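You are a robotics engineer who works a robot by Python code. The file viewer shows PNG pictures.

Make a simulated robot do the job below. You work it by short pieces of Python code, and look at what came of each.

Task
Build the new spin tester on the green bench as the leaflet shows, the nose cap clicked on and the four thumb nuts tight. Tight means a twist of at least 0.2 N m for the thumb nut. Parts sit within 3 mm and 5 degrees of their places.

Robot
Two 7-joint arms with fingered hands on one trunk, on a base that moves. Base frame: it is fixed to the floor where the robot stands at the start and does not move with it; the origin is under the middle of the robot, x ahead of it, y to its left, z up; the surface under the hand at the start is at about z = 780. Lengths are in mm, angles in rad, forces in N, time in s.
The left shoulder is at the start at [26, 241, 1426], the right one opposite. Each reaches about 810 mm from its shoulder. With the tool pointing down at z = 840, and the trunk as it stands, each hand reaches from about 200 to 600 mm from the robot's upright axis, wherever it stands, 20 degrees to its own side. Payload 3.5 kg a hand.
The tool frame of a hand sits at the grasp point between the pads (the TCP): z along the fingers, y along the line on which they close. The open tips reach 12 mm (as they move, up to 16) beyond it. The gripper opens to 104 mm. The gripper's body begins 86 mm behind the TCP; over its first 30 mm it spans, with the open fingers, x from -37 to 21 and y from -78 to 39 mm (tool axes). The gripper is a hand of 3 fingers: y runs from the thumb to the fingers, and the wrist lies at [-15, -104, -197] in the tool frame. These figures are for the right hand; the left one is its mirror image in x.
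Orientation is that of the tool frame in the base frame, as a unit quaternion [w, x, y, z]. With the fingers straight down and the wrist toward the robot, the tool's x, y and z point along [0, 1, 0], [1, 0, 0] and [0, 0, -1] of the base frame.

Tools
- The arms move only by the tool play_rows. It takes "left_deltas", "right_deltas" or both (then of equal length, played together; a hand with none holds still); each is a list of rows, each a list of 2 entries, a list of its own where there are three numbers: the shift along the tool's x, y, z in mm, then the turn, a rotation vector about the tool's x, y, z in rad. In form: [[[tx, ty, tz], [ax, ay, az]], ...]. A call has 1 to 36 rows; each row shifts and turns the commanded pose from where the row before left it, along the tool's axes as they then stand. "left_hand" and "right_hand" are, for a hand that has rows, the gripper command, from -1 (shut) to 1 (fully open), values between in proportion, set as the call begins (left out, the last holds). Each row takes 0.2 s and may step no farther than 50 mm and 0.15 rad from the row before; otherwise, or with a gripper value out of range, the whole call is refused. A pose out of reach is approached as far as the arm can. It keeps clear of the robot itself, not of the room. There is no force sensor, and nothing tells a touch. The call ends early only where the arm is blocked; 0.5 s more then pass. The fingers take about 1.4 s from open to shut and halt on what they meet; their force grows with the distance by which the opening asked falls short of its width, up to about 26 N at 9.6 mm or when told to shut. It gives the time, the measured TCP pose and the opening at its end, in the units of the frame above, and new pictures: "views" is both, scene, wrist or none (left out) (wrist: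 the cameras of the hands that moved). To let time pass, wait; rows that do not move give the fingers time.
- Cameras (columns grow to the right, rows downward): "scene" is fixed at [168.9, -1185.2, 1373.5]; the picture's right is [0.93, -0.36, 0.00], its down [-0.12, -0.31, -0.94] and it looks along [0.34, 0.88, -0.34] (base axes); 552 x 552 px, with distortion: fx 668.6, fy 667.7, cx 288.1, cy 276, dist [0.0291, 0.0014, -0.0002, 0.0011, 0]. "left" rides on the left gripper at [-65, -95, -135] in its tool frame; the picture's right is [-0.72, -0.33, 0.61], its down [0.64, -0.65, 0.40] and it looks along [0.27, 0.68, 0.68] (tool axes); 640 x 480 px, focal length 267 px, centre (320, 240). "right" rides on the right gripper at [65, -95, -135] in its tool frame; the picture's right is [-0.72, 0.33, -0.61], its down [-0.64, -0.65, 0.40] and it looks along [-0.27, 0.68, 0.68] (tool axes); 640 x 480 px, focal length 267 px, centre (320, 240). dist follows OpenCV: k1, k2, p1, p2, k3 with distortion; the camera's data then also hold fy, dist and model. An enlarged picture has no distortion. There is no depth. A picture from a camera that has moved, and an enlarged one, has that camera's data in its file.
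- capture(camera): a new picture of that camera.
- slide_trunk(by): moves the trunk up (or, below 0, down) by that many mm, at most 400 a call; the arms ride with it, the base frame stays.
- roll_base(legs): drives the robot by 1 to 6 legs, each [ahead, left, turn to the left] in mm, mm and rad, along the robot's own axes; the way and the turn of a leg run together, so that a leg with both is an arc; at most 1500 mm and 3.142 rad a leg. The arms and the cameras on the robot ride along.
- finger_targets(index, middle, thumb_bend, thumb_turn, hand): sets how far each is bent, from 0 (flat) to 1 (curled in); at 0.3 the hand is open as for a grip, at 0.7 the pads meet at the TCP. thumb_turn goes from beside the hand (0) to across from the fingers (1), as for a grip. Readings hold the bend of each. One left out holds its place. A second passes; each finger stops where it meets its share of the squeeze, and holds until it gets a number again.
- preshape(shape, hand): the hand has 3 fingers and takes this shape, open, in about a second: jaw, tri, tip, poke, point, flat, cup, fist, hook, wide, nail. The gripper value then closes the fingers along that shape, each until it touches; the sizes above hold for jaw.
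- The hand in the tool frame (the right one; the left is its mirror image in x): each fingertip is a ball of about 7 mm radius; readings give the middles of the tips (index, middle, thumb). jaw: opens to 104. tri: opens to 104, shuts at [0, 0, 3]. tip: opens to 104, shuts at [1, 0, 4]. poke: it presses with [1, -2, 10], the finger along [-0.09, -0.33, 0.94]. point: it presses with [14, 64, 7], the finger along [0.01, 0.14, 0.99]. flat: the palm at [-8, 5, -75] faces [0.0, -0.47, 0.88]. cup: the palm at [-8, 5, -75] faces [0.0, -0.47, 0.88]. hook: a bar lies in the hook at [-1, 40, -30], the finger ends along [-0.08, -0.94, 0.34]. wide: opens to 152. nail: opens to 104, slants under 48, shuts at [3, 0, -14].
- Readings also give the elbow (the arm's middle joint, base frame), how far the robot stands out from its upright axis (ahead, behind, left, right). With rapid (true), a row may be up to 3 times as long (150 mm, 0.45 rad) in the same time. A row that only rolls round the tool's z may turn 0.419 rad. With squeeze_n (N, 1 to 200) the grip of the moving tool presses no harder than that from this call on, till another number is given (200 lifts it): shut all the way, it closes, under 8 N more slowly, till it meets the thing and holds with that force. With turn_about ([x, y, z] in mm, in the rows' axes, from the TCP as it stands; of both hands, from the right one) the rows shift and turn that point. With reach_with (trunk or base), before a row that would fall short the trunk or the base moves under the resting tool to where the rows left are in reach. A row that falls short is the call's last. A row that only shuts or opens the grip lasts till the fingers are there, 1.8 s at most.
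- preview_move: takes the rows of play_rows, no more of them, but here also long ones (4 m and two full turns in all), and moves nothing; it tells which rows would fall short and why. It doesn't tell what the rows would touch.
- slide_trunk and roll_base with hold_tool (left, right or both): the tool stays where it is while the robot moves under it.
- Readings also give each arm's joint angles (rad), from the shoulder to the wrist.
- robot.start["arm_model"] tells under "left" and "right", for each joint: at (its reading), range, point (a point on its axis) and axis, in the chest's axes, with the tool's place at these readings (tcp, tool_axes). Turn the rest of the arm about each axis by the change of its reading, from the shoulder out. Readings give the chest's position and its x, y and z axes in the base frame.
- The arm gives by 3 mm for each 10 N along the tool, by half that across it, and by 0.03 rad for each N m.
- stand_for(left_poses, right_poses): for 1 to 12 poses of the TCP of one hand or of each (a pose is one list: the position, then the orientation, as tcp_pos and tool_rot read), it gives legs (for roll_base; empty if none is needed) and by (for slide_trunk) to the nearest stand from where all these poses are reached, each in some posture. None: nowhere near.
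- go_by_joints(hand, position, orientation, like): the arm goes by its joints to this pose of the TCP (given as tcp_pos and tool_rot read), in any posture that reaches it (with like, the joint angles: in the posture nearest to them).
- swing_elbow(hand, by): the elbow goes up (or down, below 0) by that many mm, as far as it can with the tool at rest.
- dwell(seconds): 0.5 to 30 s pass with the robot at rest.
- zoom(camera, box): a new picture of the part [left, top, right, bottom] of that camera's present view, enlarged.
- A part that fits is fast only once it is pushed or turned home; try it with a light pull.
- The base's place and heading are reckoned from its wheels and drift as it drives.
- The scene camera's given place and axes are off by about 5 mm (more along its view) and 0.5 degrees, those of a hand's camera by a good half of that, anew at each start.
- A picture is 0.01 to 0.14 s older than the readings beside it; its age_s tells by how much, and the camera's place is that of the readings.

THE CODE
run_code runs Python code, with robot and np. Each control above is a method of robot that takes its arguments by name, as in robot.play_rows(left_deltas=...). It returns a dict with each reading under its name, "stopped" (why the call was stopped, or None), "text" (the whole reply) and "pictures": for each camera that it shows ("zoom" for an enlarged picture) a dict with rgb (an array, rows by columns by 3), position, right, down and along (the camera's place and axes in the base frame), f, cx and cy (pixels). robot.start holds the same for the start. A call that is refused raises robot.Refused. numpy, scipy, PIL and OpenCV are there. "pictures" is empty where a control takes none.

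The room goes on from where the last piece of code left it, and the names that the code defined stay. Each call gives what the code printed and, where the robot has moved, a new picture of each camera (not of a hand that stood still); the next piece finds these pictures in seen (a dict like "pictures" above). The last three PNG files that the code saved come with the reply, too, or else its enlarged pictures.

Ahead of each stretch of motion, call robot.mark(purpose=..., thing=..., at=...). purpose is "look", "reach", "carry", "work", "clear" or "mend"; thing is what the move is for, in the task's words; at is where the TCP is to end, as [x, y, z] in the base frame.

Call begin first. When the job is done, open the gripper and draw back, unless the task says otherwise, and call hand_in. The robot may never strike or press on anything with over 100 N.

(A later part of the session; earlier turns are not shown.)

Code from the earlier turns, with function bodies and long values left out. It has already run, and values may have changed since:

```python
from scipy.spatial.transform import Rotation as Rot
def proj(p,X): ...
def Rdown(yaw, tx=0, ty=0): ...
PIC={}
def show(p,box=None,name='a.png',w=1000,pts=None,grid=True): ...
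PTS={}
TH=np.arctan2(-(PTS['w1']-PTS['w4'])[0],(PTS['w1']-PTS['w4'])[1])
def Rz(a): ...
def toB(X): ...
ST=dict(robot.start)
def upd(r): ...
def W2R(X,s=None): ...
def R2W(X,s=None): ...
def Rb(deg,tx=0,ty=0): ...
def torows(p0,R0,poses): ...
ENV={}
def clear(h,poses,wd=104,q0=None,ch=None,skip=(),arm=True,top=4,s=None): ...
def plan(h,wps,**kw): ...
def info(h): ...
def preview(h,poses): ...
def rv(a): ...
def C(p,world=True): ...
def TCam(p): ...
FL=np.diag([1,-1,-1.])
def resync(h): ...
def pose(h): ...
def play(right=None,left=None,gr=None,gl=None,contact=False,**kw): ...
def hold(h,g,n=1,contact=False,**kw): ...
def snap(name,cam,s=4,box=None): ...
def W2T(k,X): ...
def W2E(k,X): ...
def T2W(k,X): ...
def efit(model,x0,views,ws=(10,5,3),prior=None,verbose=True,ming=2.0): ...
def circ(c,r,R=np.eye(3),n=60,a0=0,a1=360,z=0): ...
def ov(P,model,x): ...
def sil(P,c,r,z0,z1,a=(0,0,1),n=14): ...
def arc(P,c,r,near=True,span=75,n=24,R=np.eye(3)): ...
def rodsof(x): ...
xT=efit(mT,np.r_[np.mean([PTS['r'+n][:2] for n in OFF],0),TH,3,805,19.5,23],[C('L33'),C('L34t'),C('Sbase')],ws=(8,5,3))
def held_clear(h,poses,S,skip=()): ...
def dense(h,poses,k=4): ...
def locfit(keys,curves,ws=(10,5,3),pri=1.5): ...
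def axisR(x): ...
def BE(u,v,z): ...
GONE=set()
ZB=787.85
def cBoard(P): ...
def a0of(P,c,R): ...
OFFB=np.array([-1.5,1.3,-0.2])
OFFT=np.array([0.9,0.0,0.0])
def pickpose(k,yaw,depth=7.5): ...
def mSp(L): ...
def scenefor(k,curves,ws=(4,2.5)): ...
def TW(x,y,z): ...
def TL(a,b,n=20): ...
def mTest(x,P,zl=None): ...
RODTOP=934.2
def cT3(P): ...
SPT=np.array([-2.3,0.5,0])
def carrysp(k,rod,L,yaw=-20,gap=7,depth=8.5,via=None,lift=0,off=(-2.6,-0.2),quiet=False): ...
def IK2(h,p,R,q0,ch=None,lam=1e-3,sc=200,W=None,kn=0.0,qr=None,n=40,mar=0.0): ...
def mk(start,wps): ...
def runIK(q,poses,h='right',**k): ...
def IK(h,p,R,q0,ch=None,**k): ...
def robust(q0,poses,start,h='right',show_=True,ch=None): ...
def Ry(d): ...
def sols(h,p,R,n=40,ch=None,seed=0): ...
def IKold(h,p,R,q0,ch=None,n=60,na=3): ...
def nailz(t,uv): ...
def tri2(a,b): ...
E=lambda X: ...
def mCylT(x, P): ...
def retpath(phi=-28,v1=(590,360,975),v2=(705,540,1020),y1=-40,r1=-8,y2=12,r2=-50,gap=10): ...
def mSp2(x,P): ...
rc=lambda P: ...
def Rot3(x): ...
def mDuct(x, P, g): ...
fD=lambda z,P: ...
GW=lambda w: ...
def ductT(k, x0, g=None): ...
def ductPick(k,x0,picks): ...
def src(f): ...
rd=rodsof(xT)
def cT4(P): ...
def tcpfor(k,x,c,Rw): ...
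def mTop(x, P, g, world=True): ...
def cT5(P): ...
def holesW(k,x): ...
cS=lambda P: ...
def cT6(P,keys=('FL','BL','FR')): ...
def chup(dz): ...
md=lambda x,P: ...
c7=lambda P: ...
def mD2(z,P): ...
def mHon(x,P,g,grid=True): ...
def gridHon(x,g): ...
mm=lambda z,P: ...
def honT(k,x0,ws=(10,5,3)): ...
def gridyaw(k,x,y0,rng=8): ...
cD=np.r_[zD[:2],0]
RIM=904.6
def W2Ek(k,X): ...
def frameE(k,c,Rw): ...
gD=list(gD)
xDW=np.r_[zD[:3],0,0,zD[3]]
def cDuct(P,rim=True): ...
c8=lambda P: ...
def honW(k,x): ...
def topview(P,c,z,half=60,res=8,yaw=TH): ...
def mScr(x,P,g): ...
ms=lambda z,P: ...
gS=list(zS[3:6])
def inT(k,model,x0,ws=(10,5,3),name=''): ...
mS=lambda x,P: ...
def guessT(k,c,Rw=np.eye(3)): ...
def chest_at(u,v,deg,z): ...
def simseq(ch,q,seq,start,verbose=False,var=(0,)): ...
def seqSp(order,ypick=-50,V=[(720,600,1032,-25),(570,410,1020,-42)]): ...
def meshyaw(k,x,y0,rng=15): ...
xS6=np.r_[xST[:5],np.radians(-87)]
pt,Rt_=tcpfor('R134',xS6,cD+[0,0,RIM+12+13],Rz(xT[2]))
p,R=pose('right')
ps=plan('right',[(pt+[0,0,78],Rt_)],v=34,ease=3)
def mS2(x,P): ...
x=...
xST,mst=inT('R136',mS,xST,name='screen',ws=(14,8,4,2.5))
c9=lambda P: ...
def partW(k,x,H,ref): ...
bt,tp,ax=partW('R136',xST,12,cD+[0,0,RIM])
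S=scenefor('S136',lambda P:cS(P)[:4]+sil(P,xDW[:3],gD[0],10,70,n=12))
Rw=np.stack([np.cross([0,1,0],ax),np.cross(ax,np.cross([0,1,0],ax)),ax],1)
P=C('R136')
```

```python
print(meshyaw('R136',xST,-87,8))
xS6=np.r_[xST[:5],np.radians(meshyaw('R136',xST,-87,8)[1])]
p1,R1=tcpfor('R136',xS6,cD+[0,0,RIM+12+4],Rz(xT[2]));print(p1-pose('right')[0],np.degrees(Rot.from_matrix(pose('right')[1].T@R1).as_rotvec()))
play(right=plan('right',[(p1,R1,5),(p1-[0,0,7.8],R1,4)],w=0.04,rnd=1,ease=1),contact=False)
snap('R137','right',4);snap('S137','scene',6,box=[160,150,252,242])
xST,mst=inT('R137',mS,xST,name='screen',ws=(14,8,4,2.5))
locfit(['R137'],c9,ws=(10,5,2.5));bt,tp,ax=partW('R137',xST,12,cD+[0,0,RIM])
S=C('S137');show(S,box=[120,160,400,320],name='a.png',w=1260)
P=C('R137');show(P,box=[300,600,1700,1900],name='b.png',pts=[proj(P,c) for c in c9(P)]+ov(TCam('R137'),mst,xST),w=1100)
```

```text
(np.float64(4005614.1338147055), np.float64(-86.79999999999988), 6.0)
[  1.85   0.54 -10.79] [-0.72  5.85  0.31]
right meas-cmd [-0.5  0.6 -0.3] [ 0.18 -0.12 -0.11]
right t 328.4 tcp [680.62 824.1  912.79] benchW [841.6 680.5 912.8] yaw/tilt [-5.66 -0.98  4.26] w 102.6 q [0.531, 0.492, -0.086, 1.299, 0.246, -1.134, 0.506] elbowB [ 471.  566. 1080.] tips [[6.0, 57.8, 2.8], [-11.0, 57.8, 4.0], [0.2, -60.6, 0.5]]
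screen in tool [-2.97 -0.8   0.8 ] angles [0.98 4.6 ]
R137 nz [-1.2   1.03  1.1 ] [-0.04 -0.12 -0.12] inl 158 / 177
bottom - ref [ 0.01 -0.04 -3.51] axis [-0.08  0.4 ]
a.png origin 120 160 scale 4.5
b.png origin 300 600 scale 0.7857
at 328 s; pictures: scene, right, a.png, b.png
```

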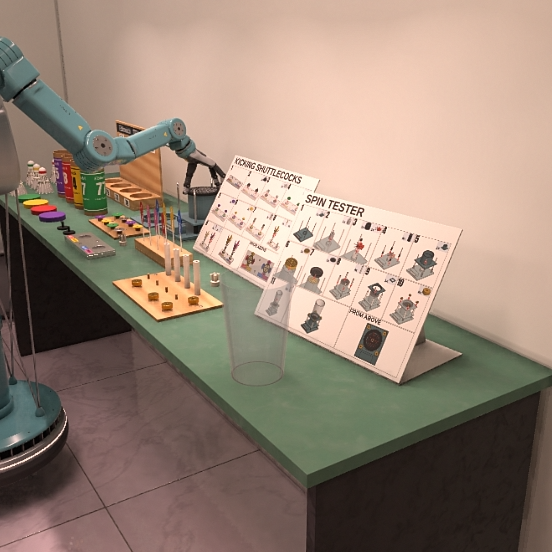

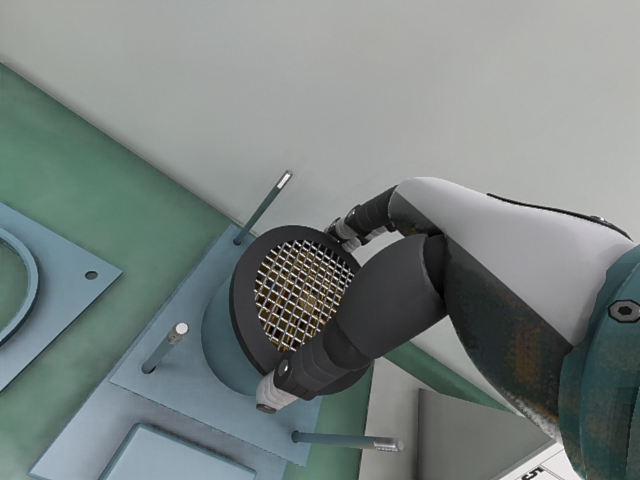

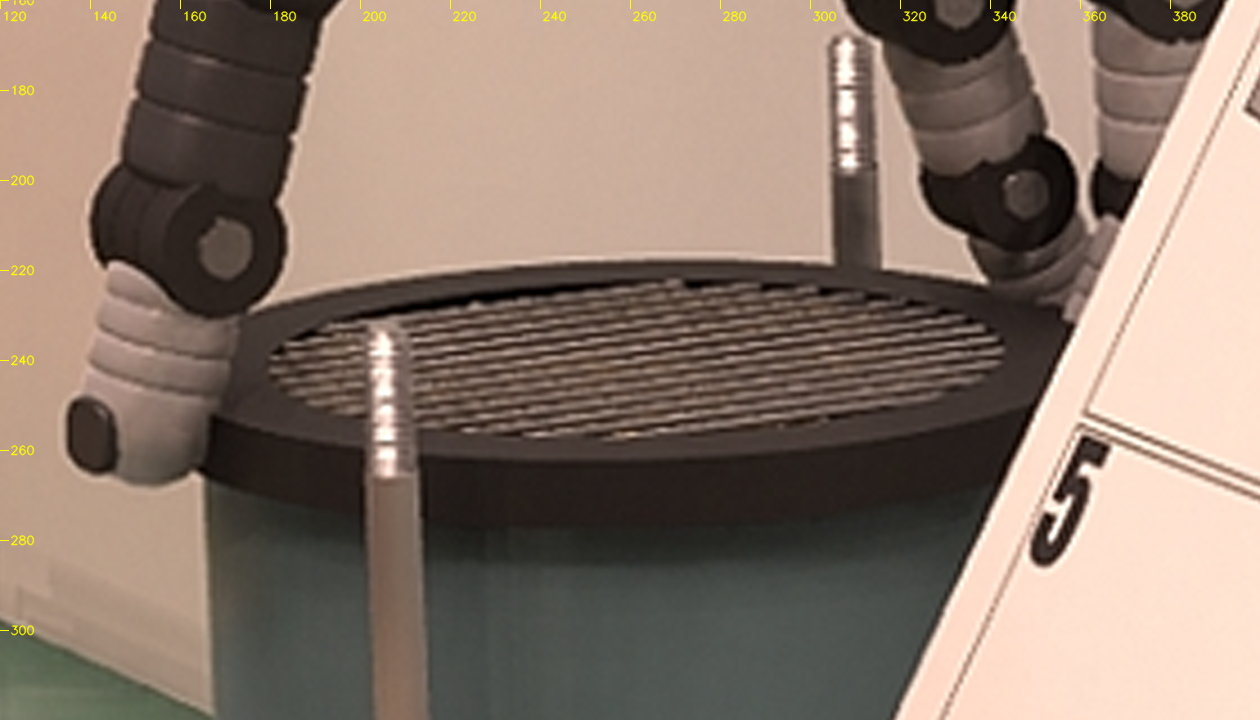

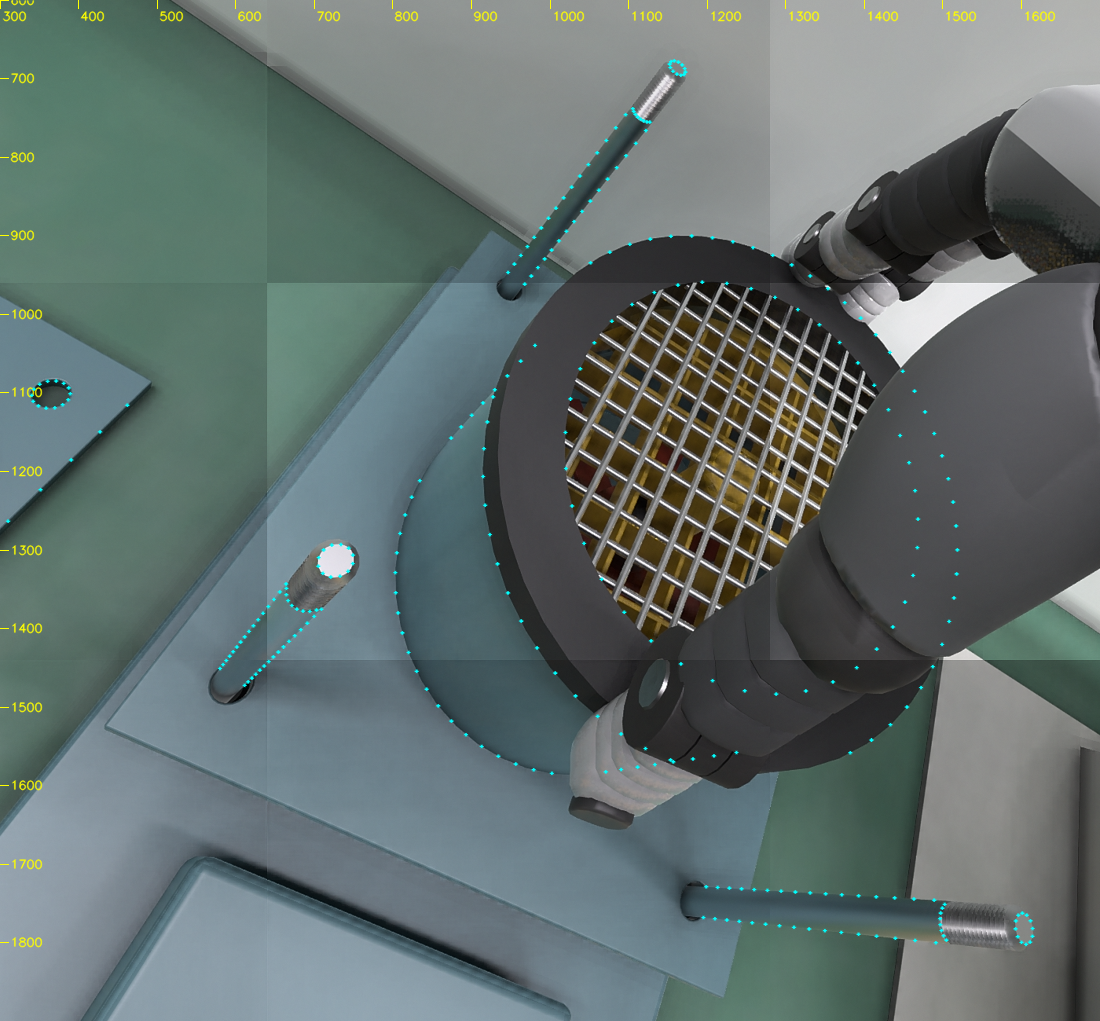

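```python
p,R=pose('right')
robot.mark(purpose='clear',thing='screen',at=(p+[0,0,70]).tolist())
play(right=[(p-[0,0,.4],R)],gr=GW(124),contact=True)
snap('R138','right',4);xST,mst=inT('R138',mS,xST,name='screen',ws=(14,8,4,2.5))
locfit(['R138'],c9,ws=(10,5,2.5));bt,tp,ax=partW('R138',xST,12,cD+[0,0,RIM])
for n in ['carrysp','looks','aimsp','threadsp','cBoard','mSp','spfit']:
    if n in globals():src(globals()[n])
print(OFFT,OFFB,SPT)
```

```text
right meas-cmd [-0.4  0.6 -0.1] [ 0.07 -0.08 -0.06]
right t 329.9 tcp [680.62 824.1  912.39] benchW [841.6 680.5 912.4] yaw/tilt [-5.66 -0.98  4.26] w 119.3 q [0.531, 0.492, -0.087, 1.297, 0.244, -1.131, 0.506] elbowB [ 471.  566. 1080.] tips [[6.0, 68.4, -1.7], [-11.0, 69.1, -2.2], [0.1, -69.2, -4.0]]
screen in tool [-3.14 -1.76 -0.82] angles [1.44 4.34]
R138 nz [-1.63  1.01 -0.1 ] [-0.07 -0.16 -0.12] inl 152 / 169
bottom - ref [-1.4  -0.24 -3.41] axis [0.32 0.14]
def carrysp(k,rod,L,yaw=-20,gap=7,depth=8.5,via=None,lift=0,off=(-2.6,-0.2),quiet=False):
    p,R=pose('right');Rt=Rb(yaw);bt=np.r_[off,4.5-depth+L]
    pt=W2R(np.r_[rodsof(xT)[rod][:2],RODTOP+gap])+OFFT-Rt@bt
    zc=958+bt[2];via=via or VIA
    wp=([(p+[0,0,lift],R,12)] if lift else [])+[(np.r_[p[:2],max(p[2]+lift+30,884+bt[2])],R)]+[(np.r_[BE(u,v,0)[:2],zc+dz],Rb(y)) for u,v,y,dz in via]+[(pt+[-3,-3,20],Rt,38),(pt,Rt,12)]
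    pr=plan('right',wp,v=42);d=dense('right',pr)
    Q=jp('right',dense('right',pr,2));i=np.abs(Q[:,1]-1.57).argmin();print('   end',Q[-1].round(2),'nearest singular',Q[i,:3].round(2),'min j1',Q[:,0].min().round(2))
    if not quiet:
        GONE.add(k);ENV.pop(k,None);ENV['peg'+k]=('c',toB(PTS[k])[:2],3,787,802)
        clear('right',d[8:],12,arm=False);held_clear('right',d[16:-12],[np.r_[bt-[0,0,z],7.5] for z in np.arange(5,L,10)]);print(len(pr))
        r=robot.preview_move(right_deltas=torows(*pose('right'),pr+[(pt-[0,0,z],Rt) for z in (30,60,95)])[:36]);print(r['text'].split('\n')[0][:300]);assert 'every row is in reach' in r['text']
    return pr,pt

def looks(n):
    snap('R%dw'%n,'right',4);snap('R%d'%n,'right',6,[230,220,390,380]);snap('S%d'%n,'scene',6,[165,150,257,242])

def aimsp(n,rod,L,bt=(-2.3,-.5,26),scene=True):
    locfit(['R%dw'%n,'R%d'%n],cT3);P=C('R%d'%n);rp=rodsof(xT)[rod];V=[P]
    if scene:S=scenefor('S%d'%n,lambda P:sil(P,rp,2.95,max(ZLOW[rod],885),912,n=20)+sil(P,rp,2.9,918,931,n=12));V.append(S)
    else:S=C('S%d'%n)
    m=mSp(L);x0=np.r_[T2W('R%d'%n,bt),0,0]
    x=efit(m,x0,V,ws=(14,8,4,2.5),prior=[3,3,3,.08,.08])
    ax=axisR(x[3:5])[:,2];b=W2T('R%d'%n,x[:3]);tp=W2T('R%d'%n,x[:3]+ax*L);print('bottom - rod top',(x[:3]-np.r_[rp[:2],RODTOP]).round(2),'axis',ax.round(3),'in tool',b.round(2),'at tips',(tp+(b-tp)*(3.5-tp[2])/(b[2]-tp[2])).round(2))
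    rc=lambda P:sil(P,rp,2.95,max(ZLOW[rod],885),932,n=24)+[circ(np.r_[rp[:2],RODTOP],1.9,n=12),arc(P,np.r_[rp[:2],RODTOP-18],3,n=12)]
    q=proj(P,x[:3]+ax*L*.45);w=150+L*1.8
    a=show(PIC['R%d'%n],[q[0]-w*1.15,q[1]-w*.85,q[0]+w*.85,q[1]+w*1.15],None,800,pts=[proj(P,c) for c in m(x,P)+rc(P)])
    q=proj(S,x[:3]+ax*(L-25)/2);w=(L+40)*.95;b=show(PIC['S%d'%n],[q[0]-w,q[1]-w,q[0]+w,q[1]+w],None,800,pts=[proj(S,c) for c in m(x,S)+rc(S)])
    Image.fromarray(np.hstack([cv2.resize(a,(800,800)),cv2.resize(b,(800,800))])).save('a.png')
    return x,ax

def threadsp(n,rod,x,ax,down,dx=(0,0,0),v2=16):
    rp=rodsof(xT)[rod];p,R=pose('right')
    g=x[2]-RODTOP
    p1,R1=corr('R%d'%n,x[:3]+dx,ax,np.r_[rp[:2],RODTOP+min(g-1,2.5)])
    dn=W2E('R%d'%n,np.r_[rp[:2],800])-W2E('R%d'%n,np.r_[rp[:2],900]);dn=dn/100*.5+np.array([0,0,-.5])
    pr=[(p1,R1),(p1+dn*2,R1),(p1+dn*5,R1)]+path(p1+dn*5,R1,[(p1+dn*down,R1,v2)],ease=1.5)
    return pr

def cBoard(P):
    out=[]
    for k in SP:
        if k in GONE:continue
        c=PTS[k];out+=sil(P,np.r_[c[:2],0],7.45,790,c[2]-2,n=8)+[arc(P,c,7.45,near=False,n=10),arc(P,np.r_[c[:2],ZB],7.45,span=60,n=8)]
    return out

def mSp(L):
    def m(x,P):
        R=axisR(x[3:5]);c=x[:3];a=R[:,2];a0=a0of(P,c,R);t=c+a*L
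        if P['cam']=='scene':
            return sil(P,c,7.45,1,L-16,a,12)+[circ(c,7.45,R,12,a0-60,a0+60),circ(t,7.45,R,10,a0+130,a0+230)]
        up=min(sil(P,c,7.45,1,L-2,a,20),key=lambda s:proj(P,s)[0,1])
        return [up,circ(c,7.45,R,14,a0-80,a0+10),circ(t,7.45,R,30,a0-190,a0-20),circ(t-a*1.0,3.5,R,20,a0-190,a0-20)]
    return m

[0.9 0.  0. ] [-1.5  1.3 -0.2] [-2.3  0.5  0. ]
at 330 s; pictures: scene, right, 1882_zoom.png, 1883_zoom.png, 1884_zoom.png
```

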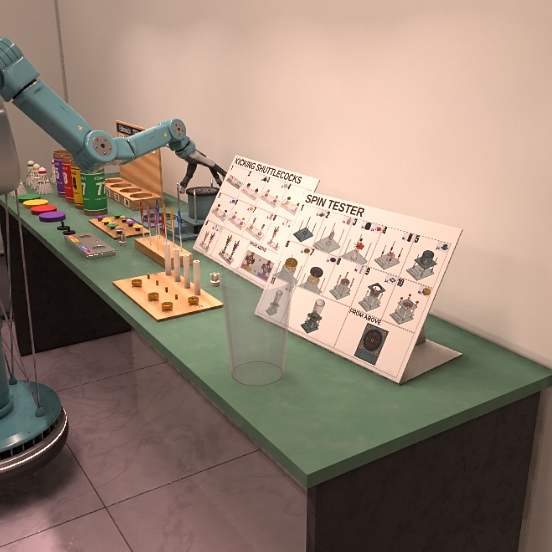

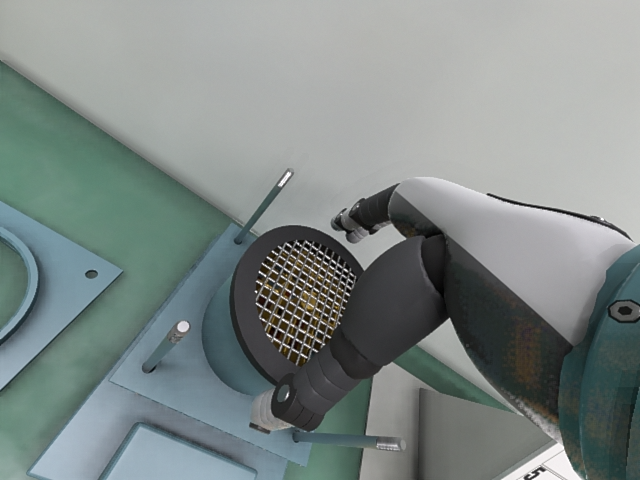

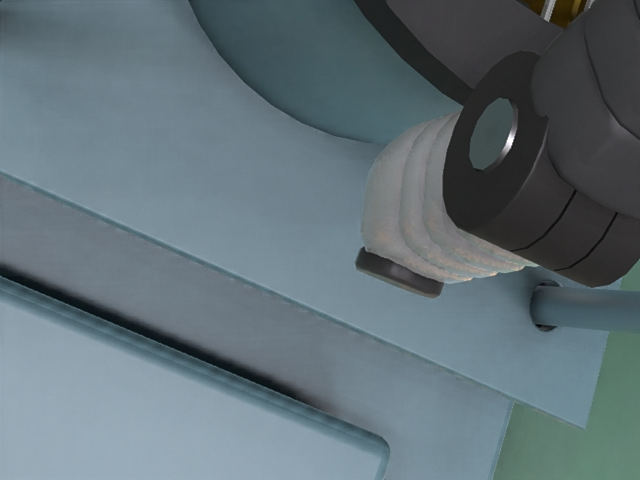

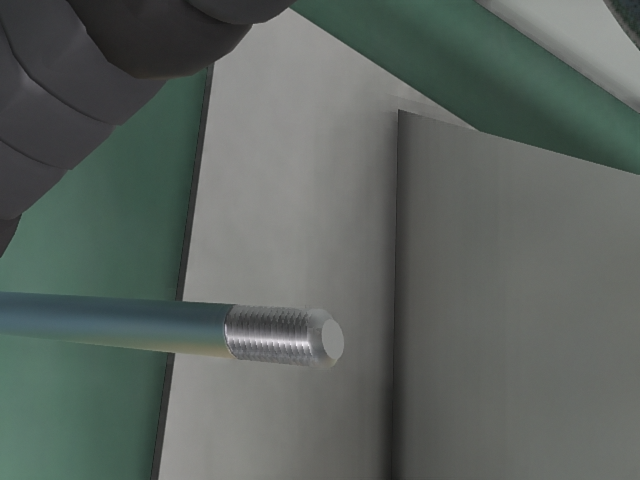

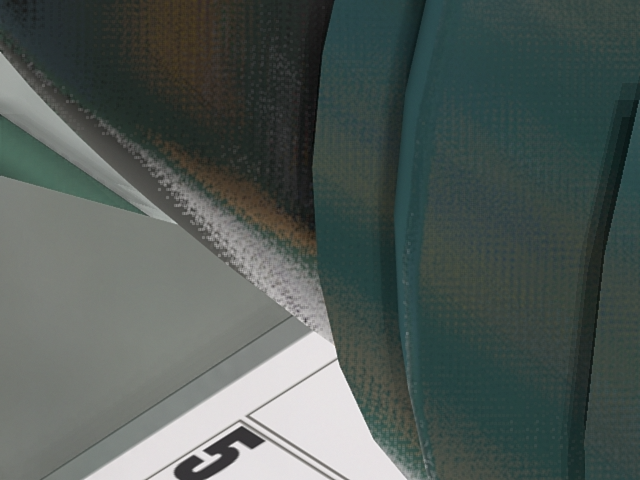

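```python
ENV['duct']=('c',np.array([839.8,678.6]),51,824,904);ENV['scr']=('c',np.array([839.3,678.5]),55,904,912.6)
p,R=pose('right');q0=np.array(ST['right_joint angles'])
V2=[(715,600,1030,-25),(575,410,1022,-42)]
for yp in (-40,-50):
  for var in (0,1,2):
    sq=seqSp([('w1','BL'),('w2','BR'),('w3','FL'),('w4','FR')],ypick=yp,V=V2)
    o,q1=simseq(None,q0,[('up',[(p+[0,0,55],R)])]+sq,(p,R),var=(var,));print(yp,var,[x for x in o if x[0]!='up'],q1.round(2))
for yp in (-40,-50,-60):
    for k in ('w1','w2','w3','w4'):
        pg,Rg=pickpose(k,yp,12);print(yp,k,end=' ');clear('right',[(pg,Rg),(pg+[0,0,60],Rg),(pg+[0,0,100],Rg)],25,arm=False,skip=[x for x in ('w1','w2','w3','w4') if x<=k],top=2)
```

```text
-40 0 [('w1', 0, 0.16, 6, -0.5), ('BL', 0, 0.16, 6, 1.0), ('w2', 0, 0.17, 4, -0.5), ('BR', 0, 0.17, 4, 0.8), ('w3', 0, 0.17, 4, -0.5), ('FL', 0, 0.17, 4, 0.5), ('w4', 0, 0.17, 4, -0.5), ('FR', 0, 0.17, 4, 0.3)] [ 0.38  0.79 -0.18  1.73  0.32 -1.5   0.95]
-40 1 [('w1', 0, 0.16, 6, -0.5), ('BL', 0, 0.17, 6, 1.0), ('w2', 0, 0.17, 4, -0.5), ('BR', 0, 0.17, 4, 0.8), ('w3', 0, 0.17, 4, -0.6), ('FL', 0, 0.17, 4, 0.5), ('w4', 0, 0.17, 4, -0.6), ('FR', 0, 0.17, 4, 0.3)] [ 0.4   0.87 -0.27  1.73  0.38 -1.47  1.02]
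-40 2 [('w1', 0, 0.15, 6, -0.5), ('BL', 0, 0.15, 6, 1.0), ('w2', 0, 0.16, 6, -0.5), ('BR', 0, 0.17, 6, 0.8), ('w3', 0, 0.17, 4, -0.5), ('FL', 0, 0.17, 4, 0.5), ('w4', 0, 0.17, 4, -0.5), ('FR', 0, 0.17, 4, 0.3)] [ 0.37  0.75 -0.13  1.73  0.28 -1.51  0.9 ]
-50 0 [('w1', 0, 0.16, 6, -0.4), ('BL', 0, 0.16, 6, 1.0), ('w2', 0, 0.17, 4, -0.5), ('BR', 0, 0.17, 4, 0.8), ('w3', 0, 0.17, 4, -0.5), ('FL', 0, 0.17, 4, 0.5), ('w4', 0, 0.17, 4, -0.5), ('FR', 0, 0.17, 4, 0.3)] [ 0.37  0.77 -0.16  1.73  0.3  -1.5   0.93]
-50 1 [('w1', 0, 0.16, 6, -0.4), ('BL', 0, 0.17, 6, 1.0), ('w2', 0, 0.17, 4, -0.5), ('BR', 0, 0.17, 4, 0.8), ('w3', 0, 0.17, 4, -0.5), ('FL', 0, 0.17, 4, 0.5), ('w4', 0, 0.17, 4, -0.6), ('FR', 0, 0.17, 4, 0.3)] [ 0.4   0.85 -0.25  1.73  0.36 -1.48  1.01]
-50 2 [('w1', 0, 0.15, 6, -0.4), ('BL', 0, 0.15, 6, 1.0), ('w2', 0, 0.16, 6, -0.4), ('BR', 0, 0.17, 6, 0.8), ('w3', 0, 0.17, 4, -0.5), ('FL', 0, 0.17, 4, 0.5), ('w4', 0, 0.17, 4, -0.5), ('FR', 0, 0.17, 4, 0.3)] [ 0.37  0.72 -0.1   1.73  0.26 -1.52  0.87]
-40 w1 right clear: [('w2', 21, 'finger', 0), ('feathers', 46, 'palm', 0)] 
-40 w2 right clear: [('w3', 21, 'finger', 0), ('pegb2', 61, 'finger', 0)] 
-40 w3 right clear: [('w4', 21, 'finger', 0), ('pegb3', 61, 'finger', 0)] 
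-40 w4 right clear: [('pegb4', 61, 'finger', 0), ('nutD', 62, 'finger', 0)] 
-50 w1 right clear: [('w2', 16, 'finger', 0), ('feathers', 40, 'palm', 0)] 
-50 w2 right clear: [('w3', 16, 'finger', 0), ('feathers', 55, 'cam', 0)] 
-50 w3 right clear: [('w4', 16, 'finger', 0), ('pegb3', 63, 'finger', 0)] 
-50 w4 right clear: [('nutD', 60, 'finger', 0), ('pegb4', 63, 'finger', 0)] 
-60 w1 right clear: [('w2', 12, 'finger', 0), ('feathers', 34, 'palm', 0)] 
-60 w2 right clear: [('w3', 12, 'finger', 0), ('feathers', 46, 'cam', 0)] 
-60 w3 right clear: [('w4', 12, 'finger', 0), ('pegb3', 66, 'finger', 0)] 
-60 w4 right clear: [('nutD', 58, 'finger', 0), ('pegb4', 66, 'finger', 0)]
at 330 s; pictures: none, as the robot has not moved
```

```python
YP=-36;DEP=12
def VV(): return [(BE(u,v,z),Rb(y)) for u,v,z,y in V2]
def tow(k,pre=(),hov=25):
    pg,Rg=pickpose(k,YP,DEP);u,v,z=toB(PTS[k])
    wp=list(pre)+VV()+[(pg+[0,0,85],Rg),(pg+[0,0,hov],Rg,22)]
    pr=plan('right',wp,v=44,rnd=22);clear('right',dense('right',pr,2),30,top=5,skip=('table',));robust(ST['right_joint angles'],pr+[(pg,Rg)],pose('right'));print(len(pr));return pr,pg
OFFB=np.array([0,0,0.]);OFFT=np.array([1.5,-0.8,0.])
p,R=pose('right')
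ps=plan('right',[(p+[0,0,30],R),(p+[-12,-10,62],Rb(-9))],v=25,ease=1.5);clear('right',dense('right',ps),124,top=3)
play(right=ps)
pr,pg=tow('w1')
robot.mark(purpose='reach',thing='long white spacer',at=pg.tolist())
play(right=pr,gr=GW(25))
snap('R139','right',4);P=C('R139');show(P,name='b.png',pts=[proj(P,c) for c in cBoard(P)],w=1200)
```

```text
right clear: [('scr', 3, 'finger', 0), ('duct', 10, 'finger', 0), ('rodBR', 35, 'finger', 0)] ('ikerr 0.1', 'q', [0.57, 0.53, -0.1, 1.49, 0.2, -1.41, 0.56], 'elbow', [479.0, 560.0, 1090.0])
right meas-cmd [-0.7  0.6  0.6] [ 0.17  0.08 -0.07]
right t 331.2 tcp [668.26 814.41 974.72] benchW [827.7 673.3 974.7] yaw/tilt [-9.04  0.04  0.11] w 119.3 q [0.569, 0.525, -0.093, 1.485, 0.194, -1.414, 0.564] elbowB [ 477.  559. 1088.] tips [[5.8, 67.6, -2.4], [-11.0, 69.1, -2.2], [0.1, -69.2, -4.0]]
right clear: [('w1', 12, 'finger', 31), ('w2', 26, 'finger', 31), ('feathers', 49, 'finger', 22), ('scr', 53, 'finger', 0), ('rodFR', 56, 'finger', 2)] ('ikerr 0.1', 'q', [-0.49, 0.28, 1.0, 1.91, 0.43, -1.14, 0.31], 'elbow', [201.0, 475.0, 1056.0])
end [-0.47  0.27  0.97  1.84  0.41 -1.07  0.29] err 0.1 margin [0.63 0.67 1.49 0.17 2.38 0.15 2.21] | j1 of variants [-0.47, -0.49, -0.46, -0.47] errs [0, 0, 0, 0] max j2 0.62
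16
right meas-cmd [-0.3 -0.7  1.1] [-0.07  0.41 -0.35]
right t 334.9 tcp [464.35 426.05 889.19] benchW [556.  328.9 889.2] yaw/tilt [-36.29   0.29  -0.19] w 23.6 q [-0.464, 0.274, 1.011, 1.908, 0.419, -1.166, 0.286] elbowB [ 204.  479. 1052.] tips [[5.8, 19.4, 3.3], [-11.1, 18.9, 3.6], [1.2, -21.2, 2.9]]
b.png origin 0 0 scale 0.4688
at 335 s; pictures: scene, right, b.png
```

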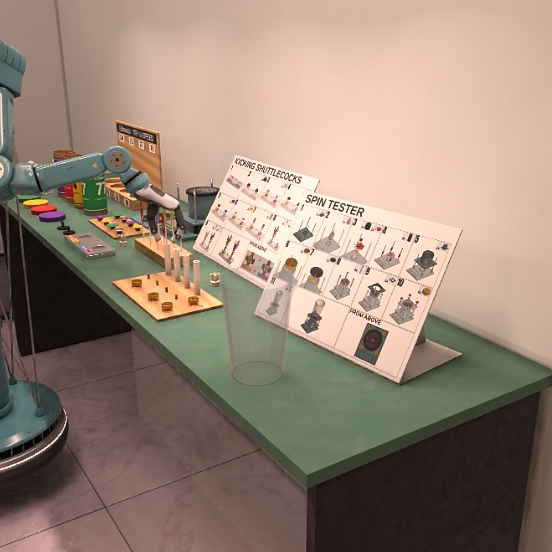

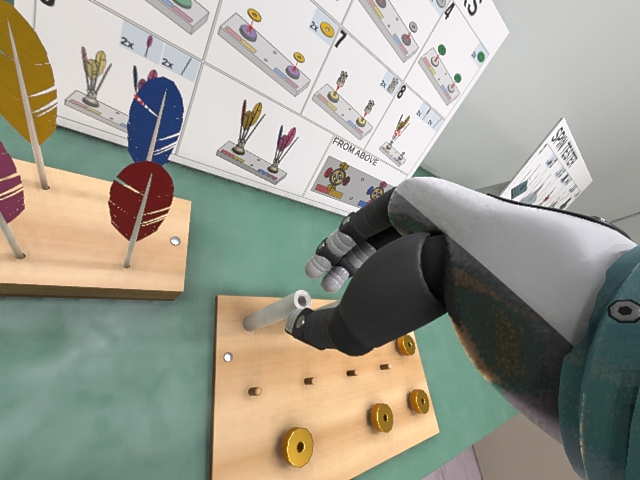

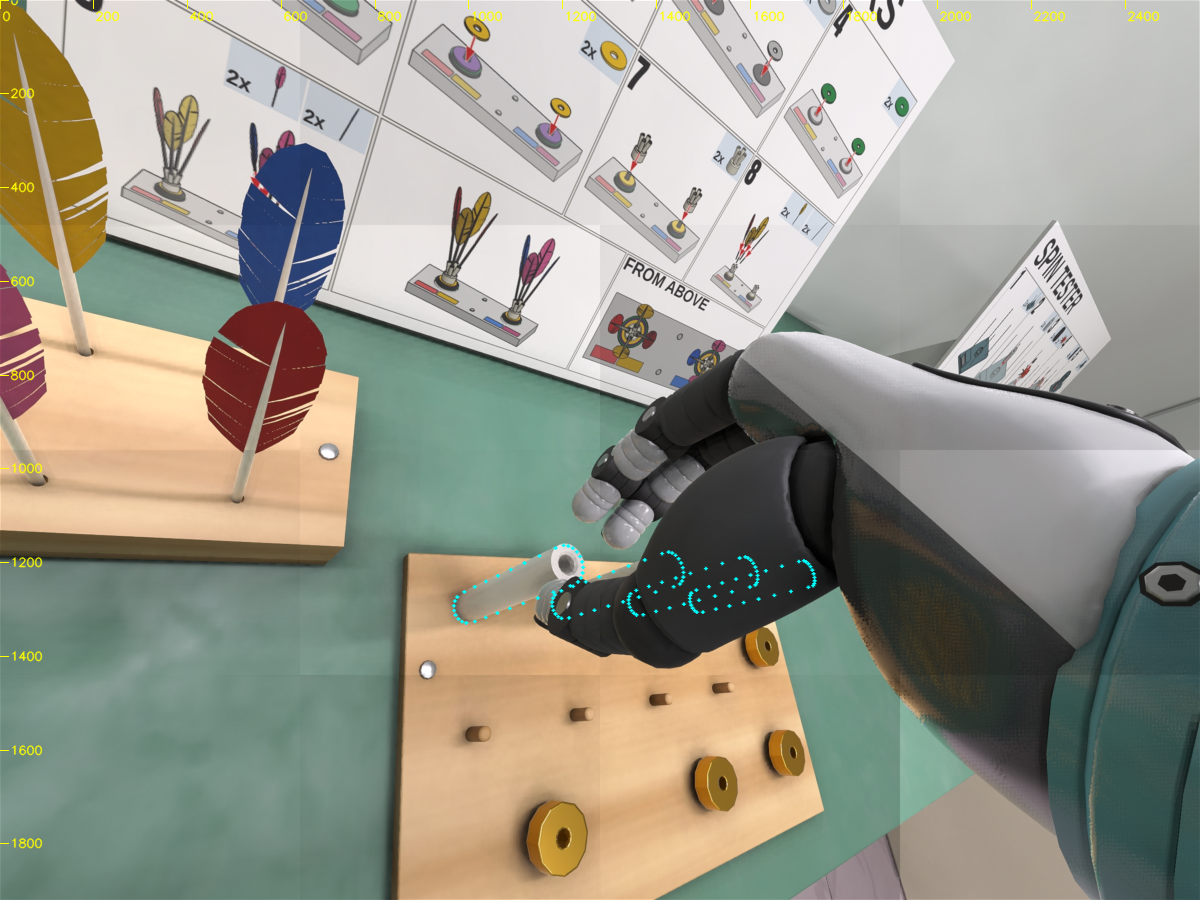

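```python
NUTS=['nutA','nutB','nutC','nutD']
def cB2(k):
    def f(P):
        c=PTS[k];out=[]
        if k[0]=='w':
            up=min(sil(P,np.r_[c[:2],0],7.45,790,c[2]-2,n=16),key=lambda s:proj(P,s)[0,1]);a0=a0of(P,c,np.eye(3))
            out+=[up,circ(c,7.45,n=20,a0=a0+160,a1=a0+330),circ(c-[0,0,.5],4.0,n=14),arc(P,np.r_[c[:2],ZB],7.45,span=60,n=10)]
        for n in NUTS:
            if n not in GONE:out+=[arc(P,PTS[n],12.8,near=False,span=80,n=12),arc(P,PTS[n]-[0,0,10],12.8,span=50,n=8)]
        return [c for c in out if (((c-P['position'])@P['along'])>15).all()]
    return f
def lookw(name,k):
    if name not in PIC:snap(name,'right',4)
    locfit([name],cB2(k),ws=(12,6,3));t=W2T(name,PTS[k]);print(k,'top in tool',t.round(2),'offset',(W2E(name,PTS[k])-W2R(PTS[k])).round(2))
    P=C(name);show(P,box=[700,900,1900,1920],name='b.png',pts=[proj(P,c) for c in cB2(k)(P)],w=1100);return t
t=lookw('R139','w1')
```

```text
R139 nz [-0.97  0.7  -0.28] [-0.14 -0.03  0.05] inl 81 / 98
w1 top in tool [-1.73  1.49 17.34] offset [ 0.79 -0.42  0.  ]
b.png origin 700 900 scale 0.9167
at 335 s; pictures: b.png
```

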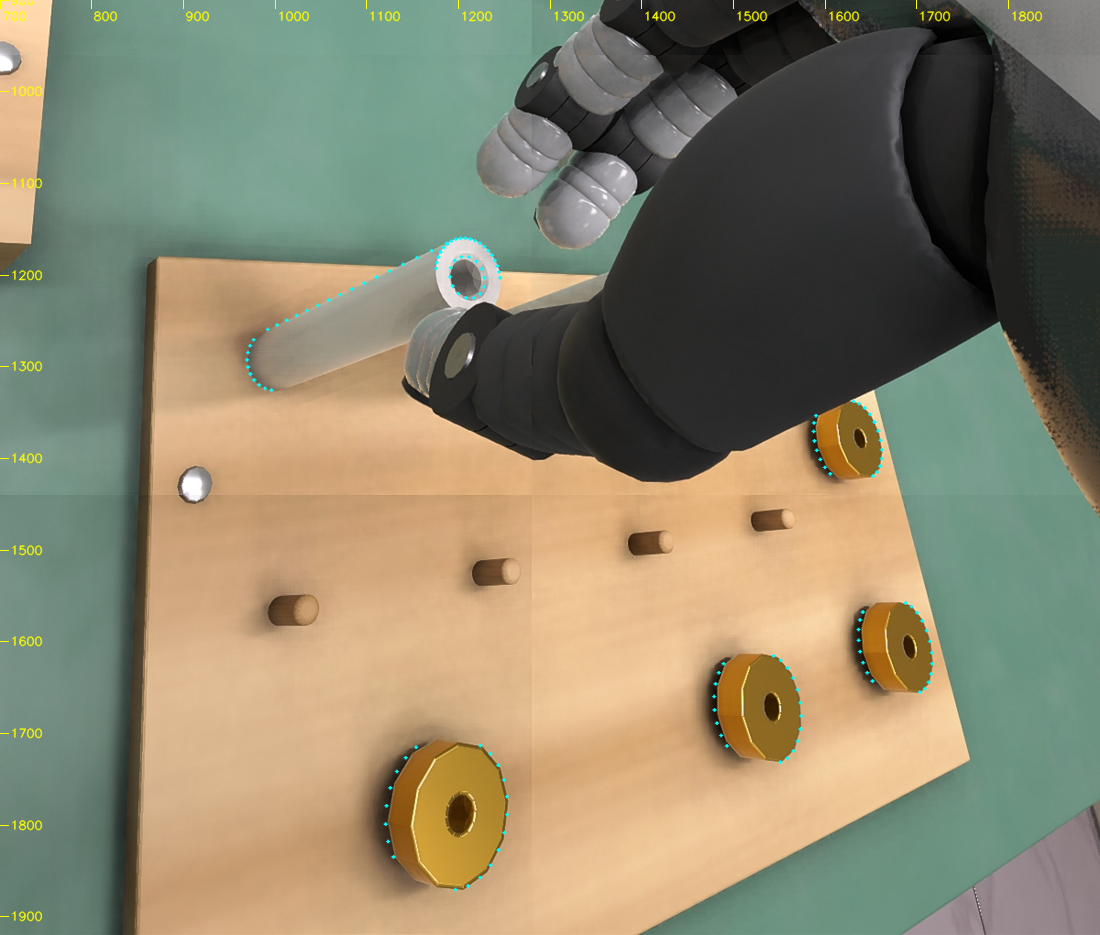

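```python
SPT=np.array([-2.5,0.1,0])
def grabw(name,k,depth=DEP,w=4.5,sq=5):
    p,R=pose('right');t=W2T(name,PTS[k]);up=W2E(name,PTS[k]+[0,0,1])-W2E(name,PTS[k])
    c=np.cross(-R[:,2],up);Rg=rv(c)@R
    pg=p+R@t-Rg@(SPT+[0,0,3.5-depth]);pm=pg-Rg@[0,0,16]
    play(right=plan('right',[(pm,Rg,9),(pg,Rg,9)],rnd=4,ease=1.5))
    hold('right',GW(w),1,contact=True,squeeze_n=sq)
def spT(k,x0=None,L=84):
    m0=mSp(L)
    def m(x,P):
        Q=dict(P);Q.update(position=FL.T@P['position'],right=FL.T@P['right'],down=FL.T@P['down'],along=FL.T@P['along']);return [c@FL.T for c in m0(x,Q)]
    x0=np.r_[FL.T@[-2.5,0,3.5-DEP+L],0,0] if x0 is None else x0
    x=efit(m,x0,[TCam(k)],ws=(16,8,4,2.5),prior=[4,4,2,.08,.08],verbose=False)
    b=FL@x[:3];tp=FL@(x[:3]+axisR(x[3:5])[:,2]*L);print('spacer bottom in tool',b.round(2),'top',tp.round(2));return x,m,b,tp
grabw('R139','w1')
snap('R140','right',6,[230,220,390,380]);x,m,b,tp=spT('R140')
show(PIC['R140'],name='b.png',pts=ov(TCam('R140'),m,x))
```

```text
right meas-cmd [-0.7  0.5  0.7] [ 0.08 -0.34 -0.02]
right t 336.1 tcp [465.48 426.45 863.67] benchW [557.2 329.1 863.7] yaw/tilt [-36.3   -0.06   0.22] w 23.6 q [-0.447, 0.248, 0.984, 1.838, 0.401, -1.075, 0.267] elbowB [ 205.  488. 1049.] tips [[5.8, 19.4, 3.3], [-11.1, 18.9, 3.6], [1.2, -21.2, 2.9]]
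right meas-cmd [-0.4  0.1  0.4] [ 0.03 -0.18 -0.02]
right t 337.4 tcp [465.48 426.45 863.67] benchW [557.2 329.1 863.7] yaw/tilt [-36.3   -0.06   0.22] w 7.9 q [-0.447, 0.248, 0.984, 1.838, 0.401, -1.075, 0.267] elbowB [ 205.  488. 1049.] tips [[5.4, 9.8, 3.9], [-11.2, 11.8, 3.9], [-0.3, -11.7, 2.8]]
spacer bottom in tool [-2.82 -0.49 75.61] top [-2.23  1.85 -8.35]
b.png origin 0 0 scale 0.7812
at 337 s; pictures: scene, right, b.png
```

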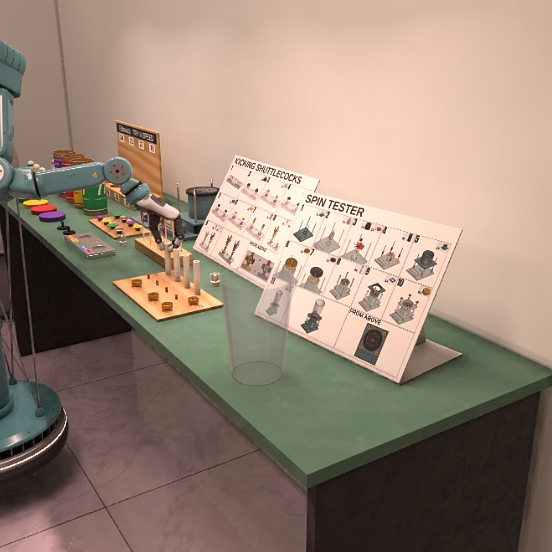

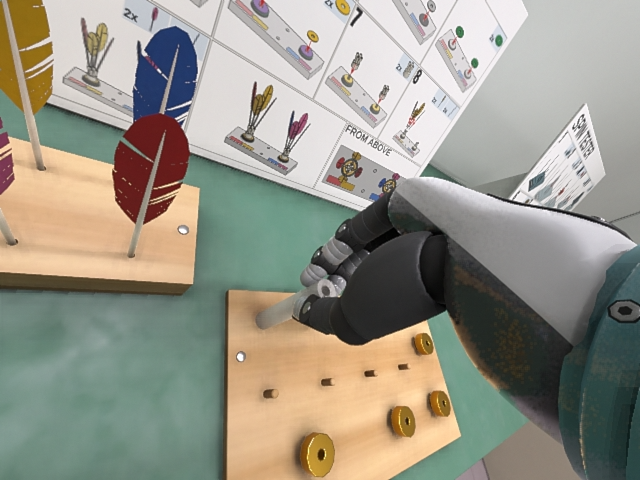

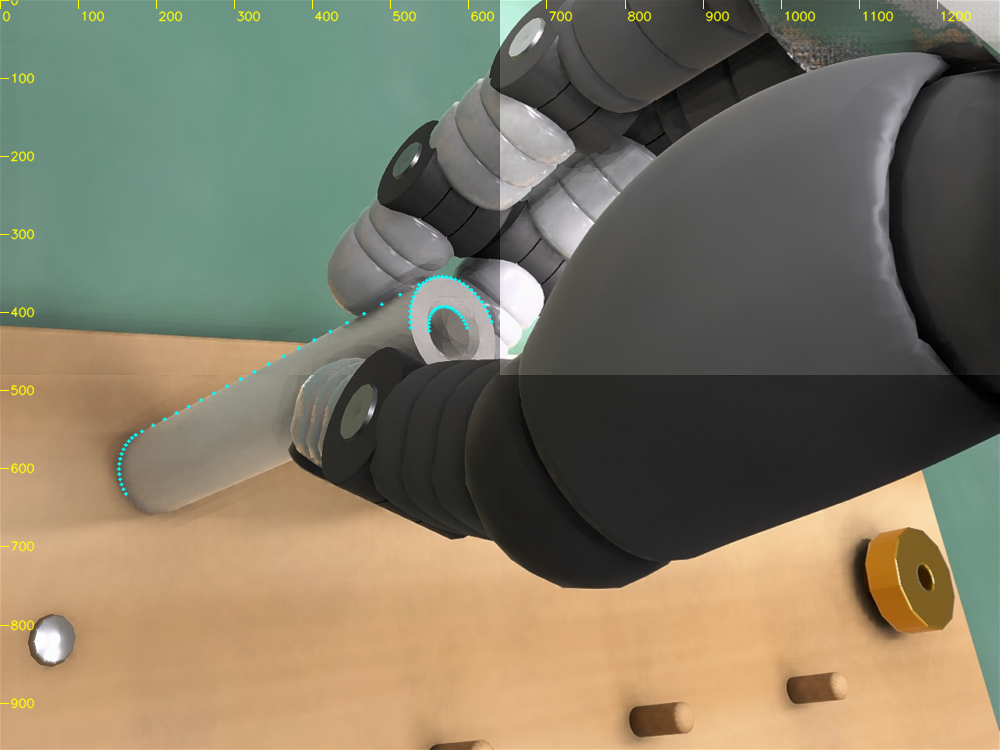

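```python
p,R=pose('right')
robot.mark(purpose='carry',thing='long white spacer',at=np.r_[W2R(rd['BL'])[:2],915].tolist())
play(right=plan('right',[(p+[0,0,20],R,10),(p+[0,0,62],R,20)],ease=1.5,rnd=3))
snap('R141','right',6,[230,220,390,380]);x,m,b,tp=spT('R141',x)
snap('S141','scene',6,box=[125,205,217,297])
show(PIC['R141'],name='b.png',pts=ov(TCam('R141'),m,x));show(PIC['S141'],name='a.png')
```

```text
right meas-cmd [0.2 0.3 0.6] [ 0.07 -0.25  0.03]
right t 339.0 tcp [465.55 426.6  925.94] benchW [557.3 329.2 925.9] yaw/tilt [-36.28  -0.17   0.31] w 8.3 q [-0.497, 0.314, 1.054, 1.997, 0.468, -1.258, 0.328] elbowB [ 205.  464. 1060.] tips [[5.4, 9.8, 3.9], [-11.2, 11.8, 3.9], [-0.3, -11.7, 2.8]]
spacer bottom in tool [-1.49 -0.87 75.34] top [-2.43  1.4  -8.62]
b.png origin 0 0 scale 0.7812
a.png origin 0 0 scale 1.8116
at 339 s; pictures: scene, right, b.png, a.png
```

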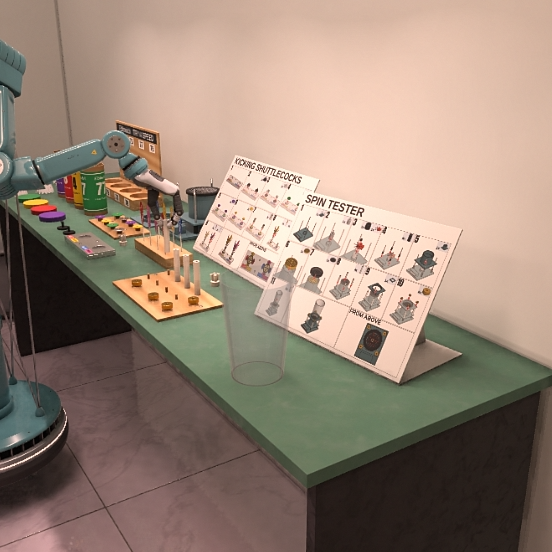

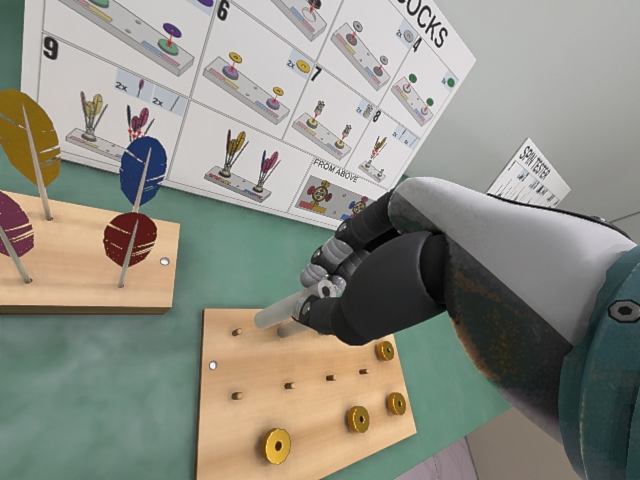

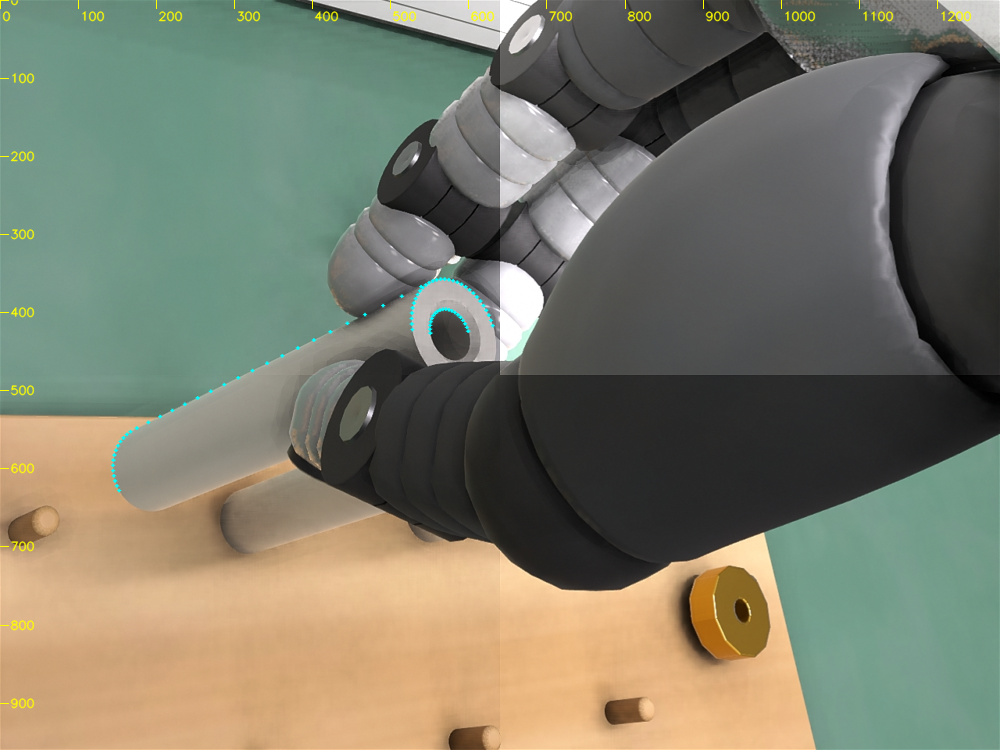

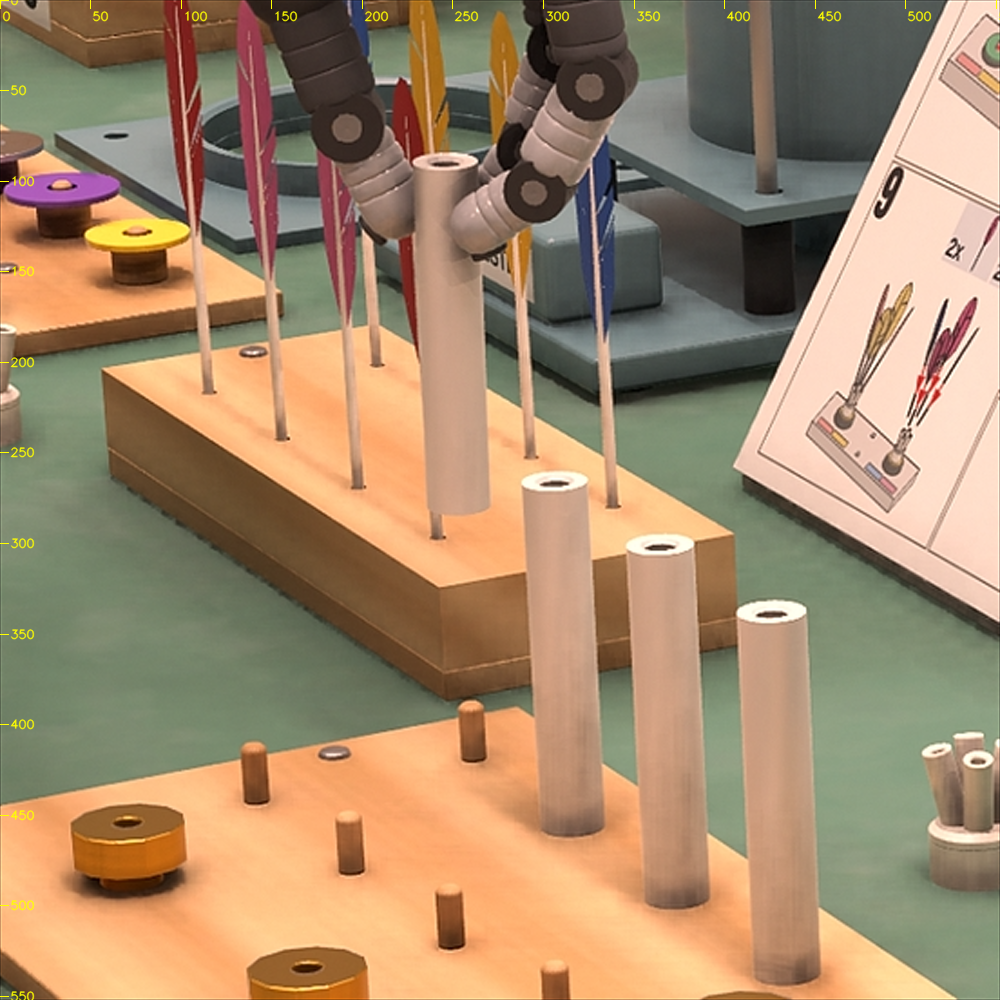

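```python
V2=[(715,600,1032,-25),(552,385,1026,-36)]
def carryw(k,rod,b,tp,yaw=-22,gap=8,lift=0,extra=()):
    p,R=pose('right');R0=Rb(yaw);a=R0@((tp-b)/np.linalg.norm(tp-b));Rt=rv(np.cross(a,[0,0,1.]))@R0
    pt=W2R(np.r_[rodsof(xT)[rod][:2],RODTOP+gap])+OFFT-Rt@b
    wp=([(p+[0,0,lift],R,10)] if lift else [])+[(np.r_[p[:2],960],R)]+VV()[::-1]+list(extra)+[(pt+[-8,-5,14],Rt,36),(pt,Rt,10)]
    pr=plan('right',wp,v=42,rnd=18,ease=2.5);d=dense('right',pr)
    GONE.add(k);ENV.pop(k,None);ENV['peg'+k]=('c',toB(PTS[k])[:2],3,787,802)
    dn=[(pt-[0,0,z],Rt) for z in (30,60,100)]
    robust(ST['right_joint angles'],pr+dn,(p,R));clear('right',d[8:]+dn,10,arm=False,skip=('rod'+rod,));held_clear('right',d[16:-12],[np.r_[b+(tp-b)*s,7.5] for s in np.linspace(.09,1,10)]);print(len(pr))
    r=robot.preview_move(right_deltas=torows(p,R,pr+dn)[:36]);print(r['text'].split('\n')[0][:300]);assert 'every row is in reach' in r['text']
    return pr,pt
pr,pt=carryw('w1','BL',b,tp)
```

```text
end [ 0.99  0.3  -0.37  0.65 -0.06 -1.07  0.91] err 0.2 margin [0.64 0.7  1.45 0.16 2.35 0.17 2.09] | j1 of variants [0.99, 0.99, 0.99, 0.99] errs [0, 0, 0, 0] max j2 0.69
right clear: [('wall', 11, 'finger', 71), ('scr', 19, 'finger', 74), ('duct', 24, 'finger', 74), ('feathers', 58, 'finger', 1)] 
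held clear [('feathers', (19, 5)), ('rodBL', (24, 51)), ('rodFR', (29, 33)), ('scr', (43, 48))]
20
every row is in reach
at 339 s; pictures: scene
```

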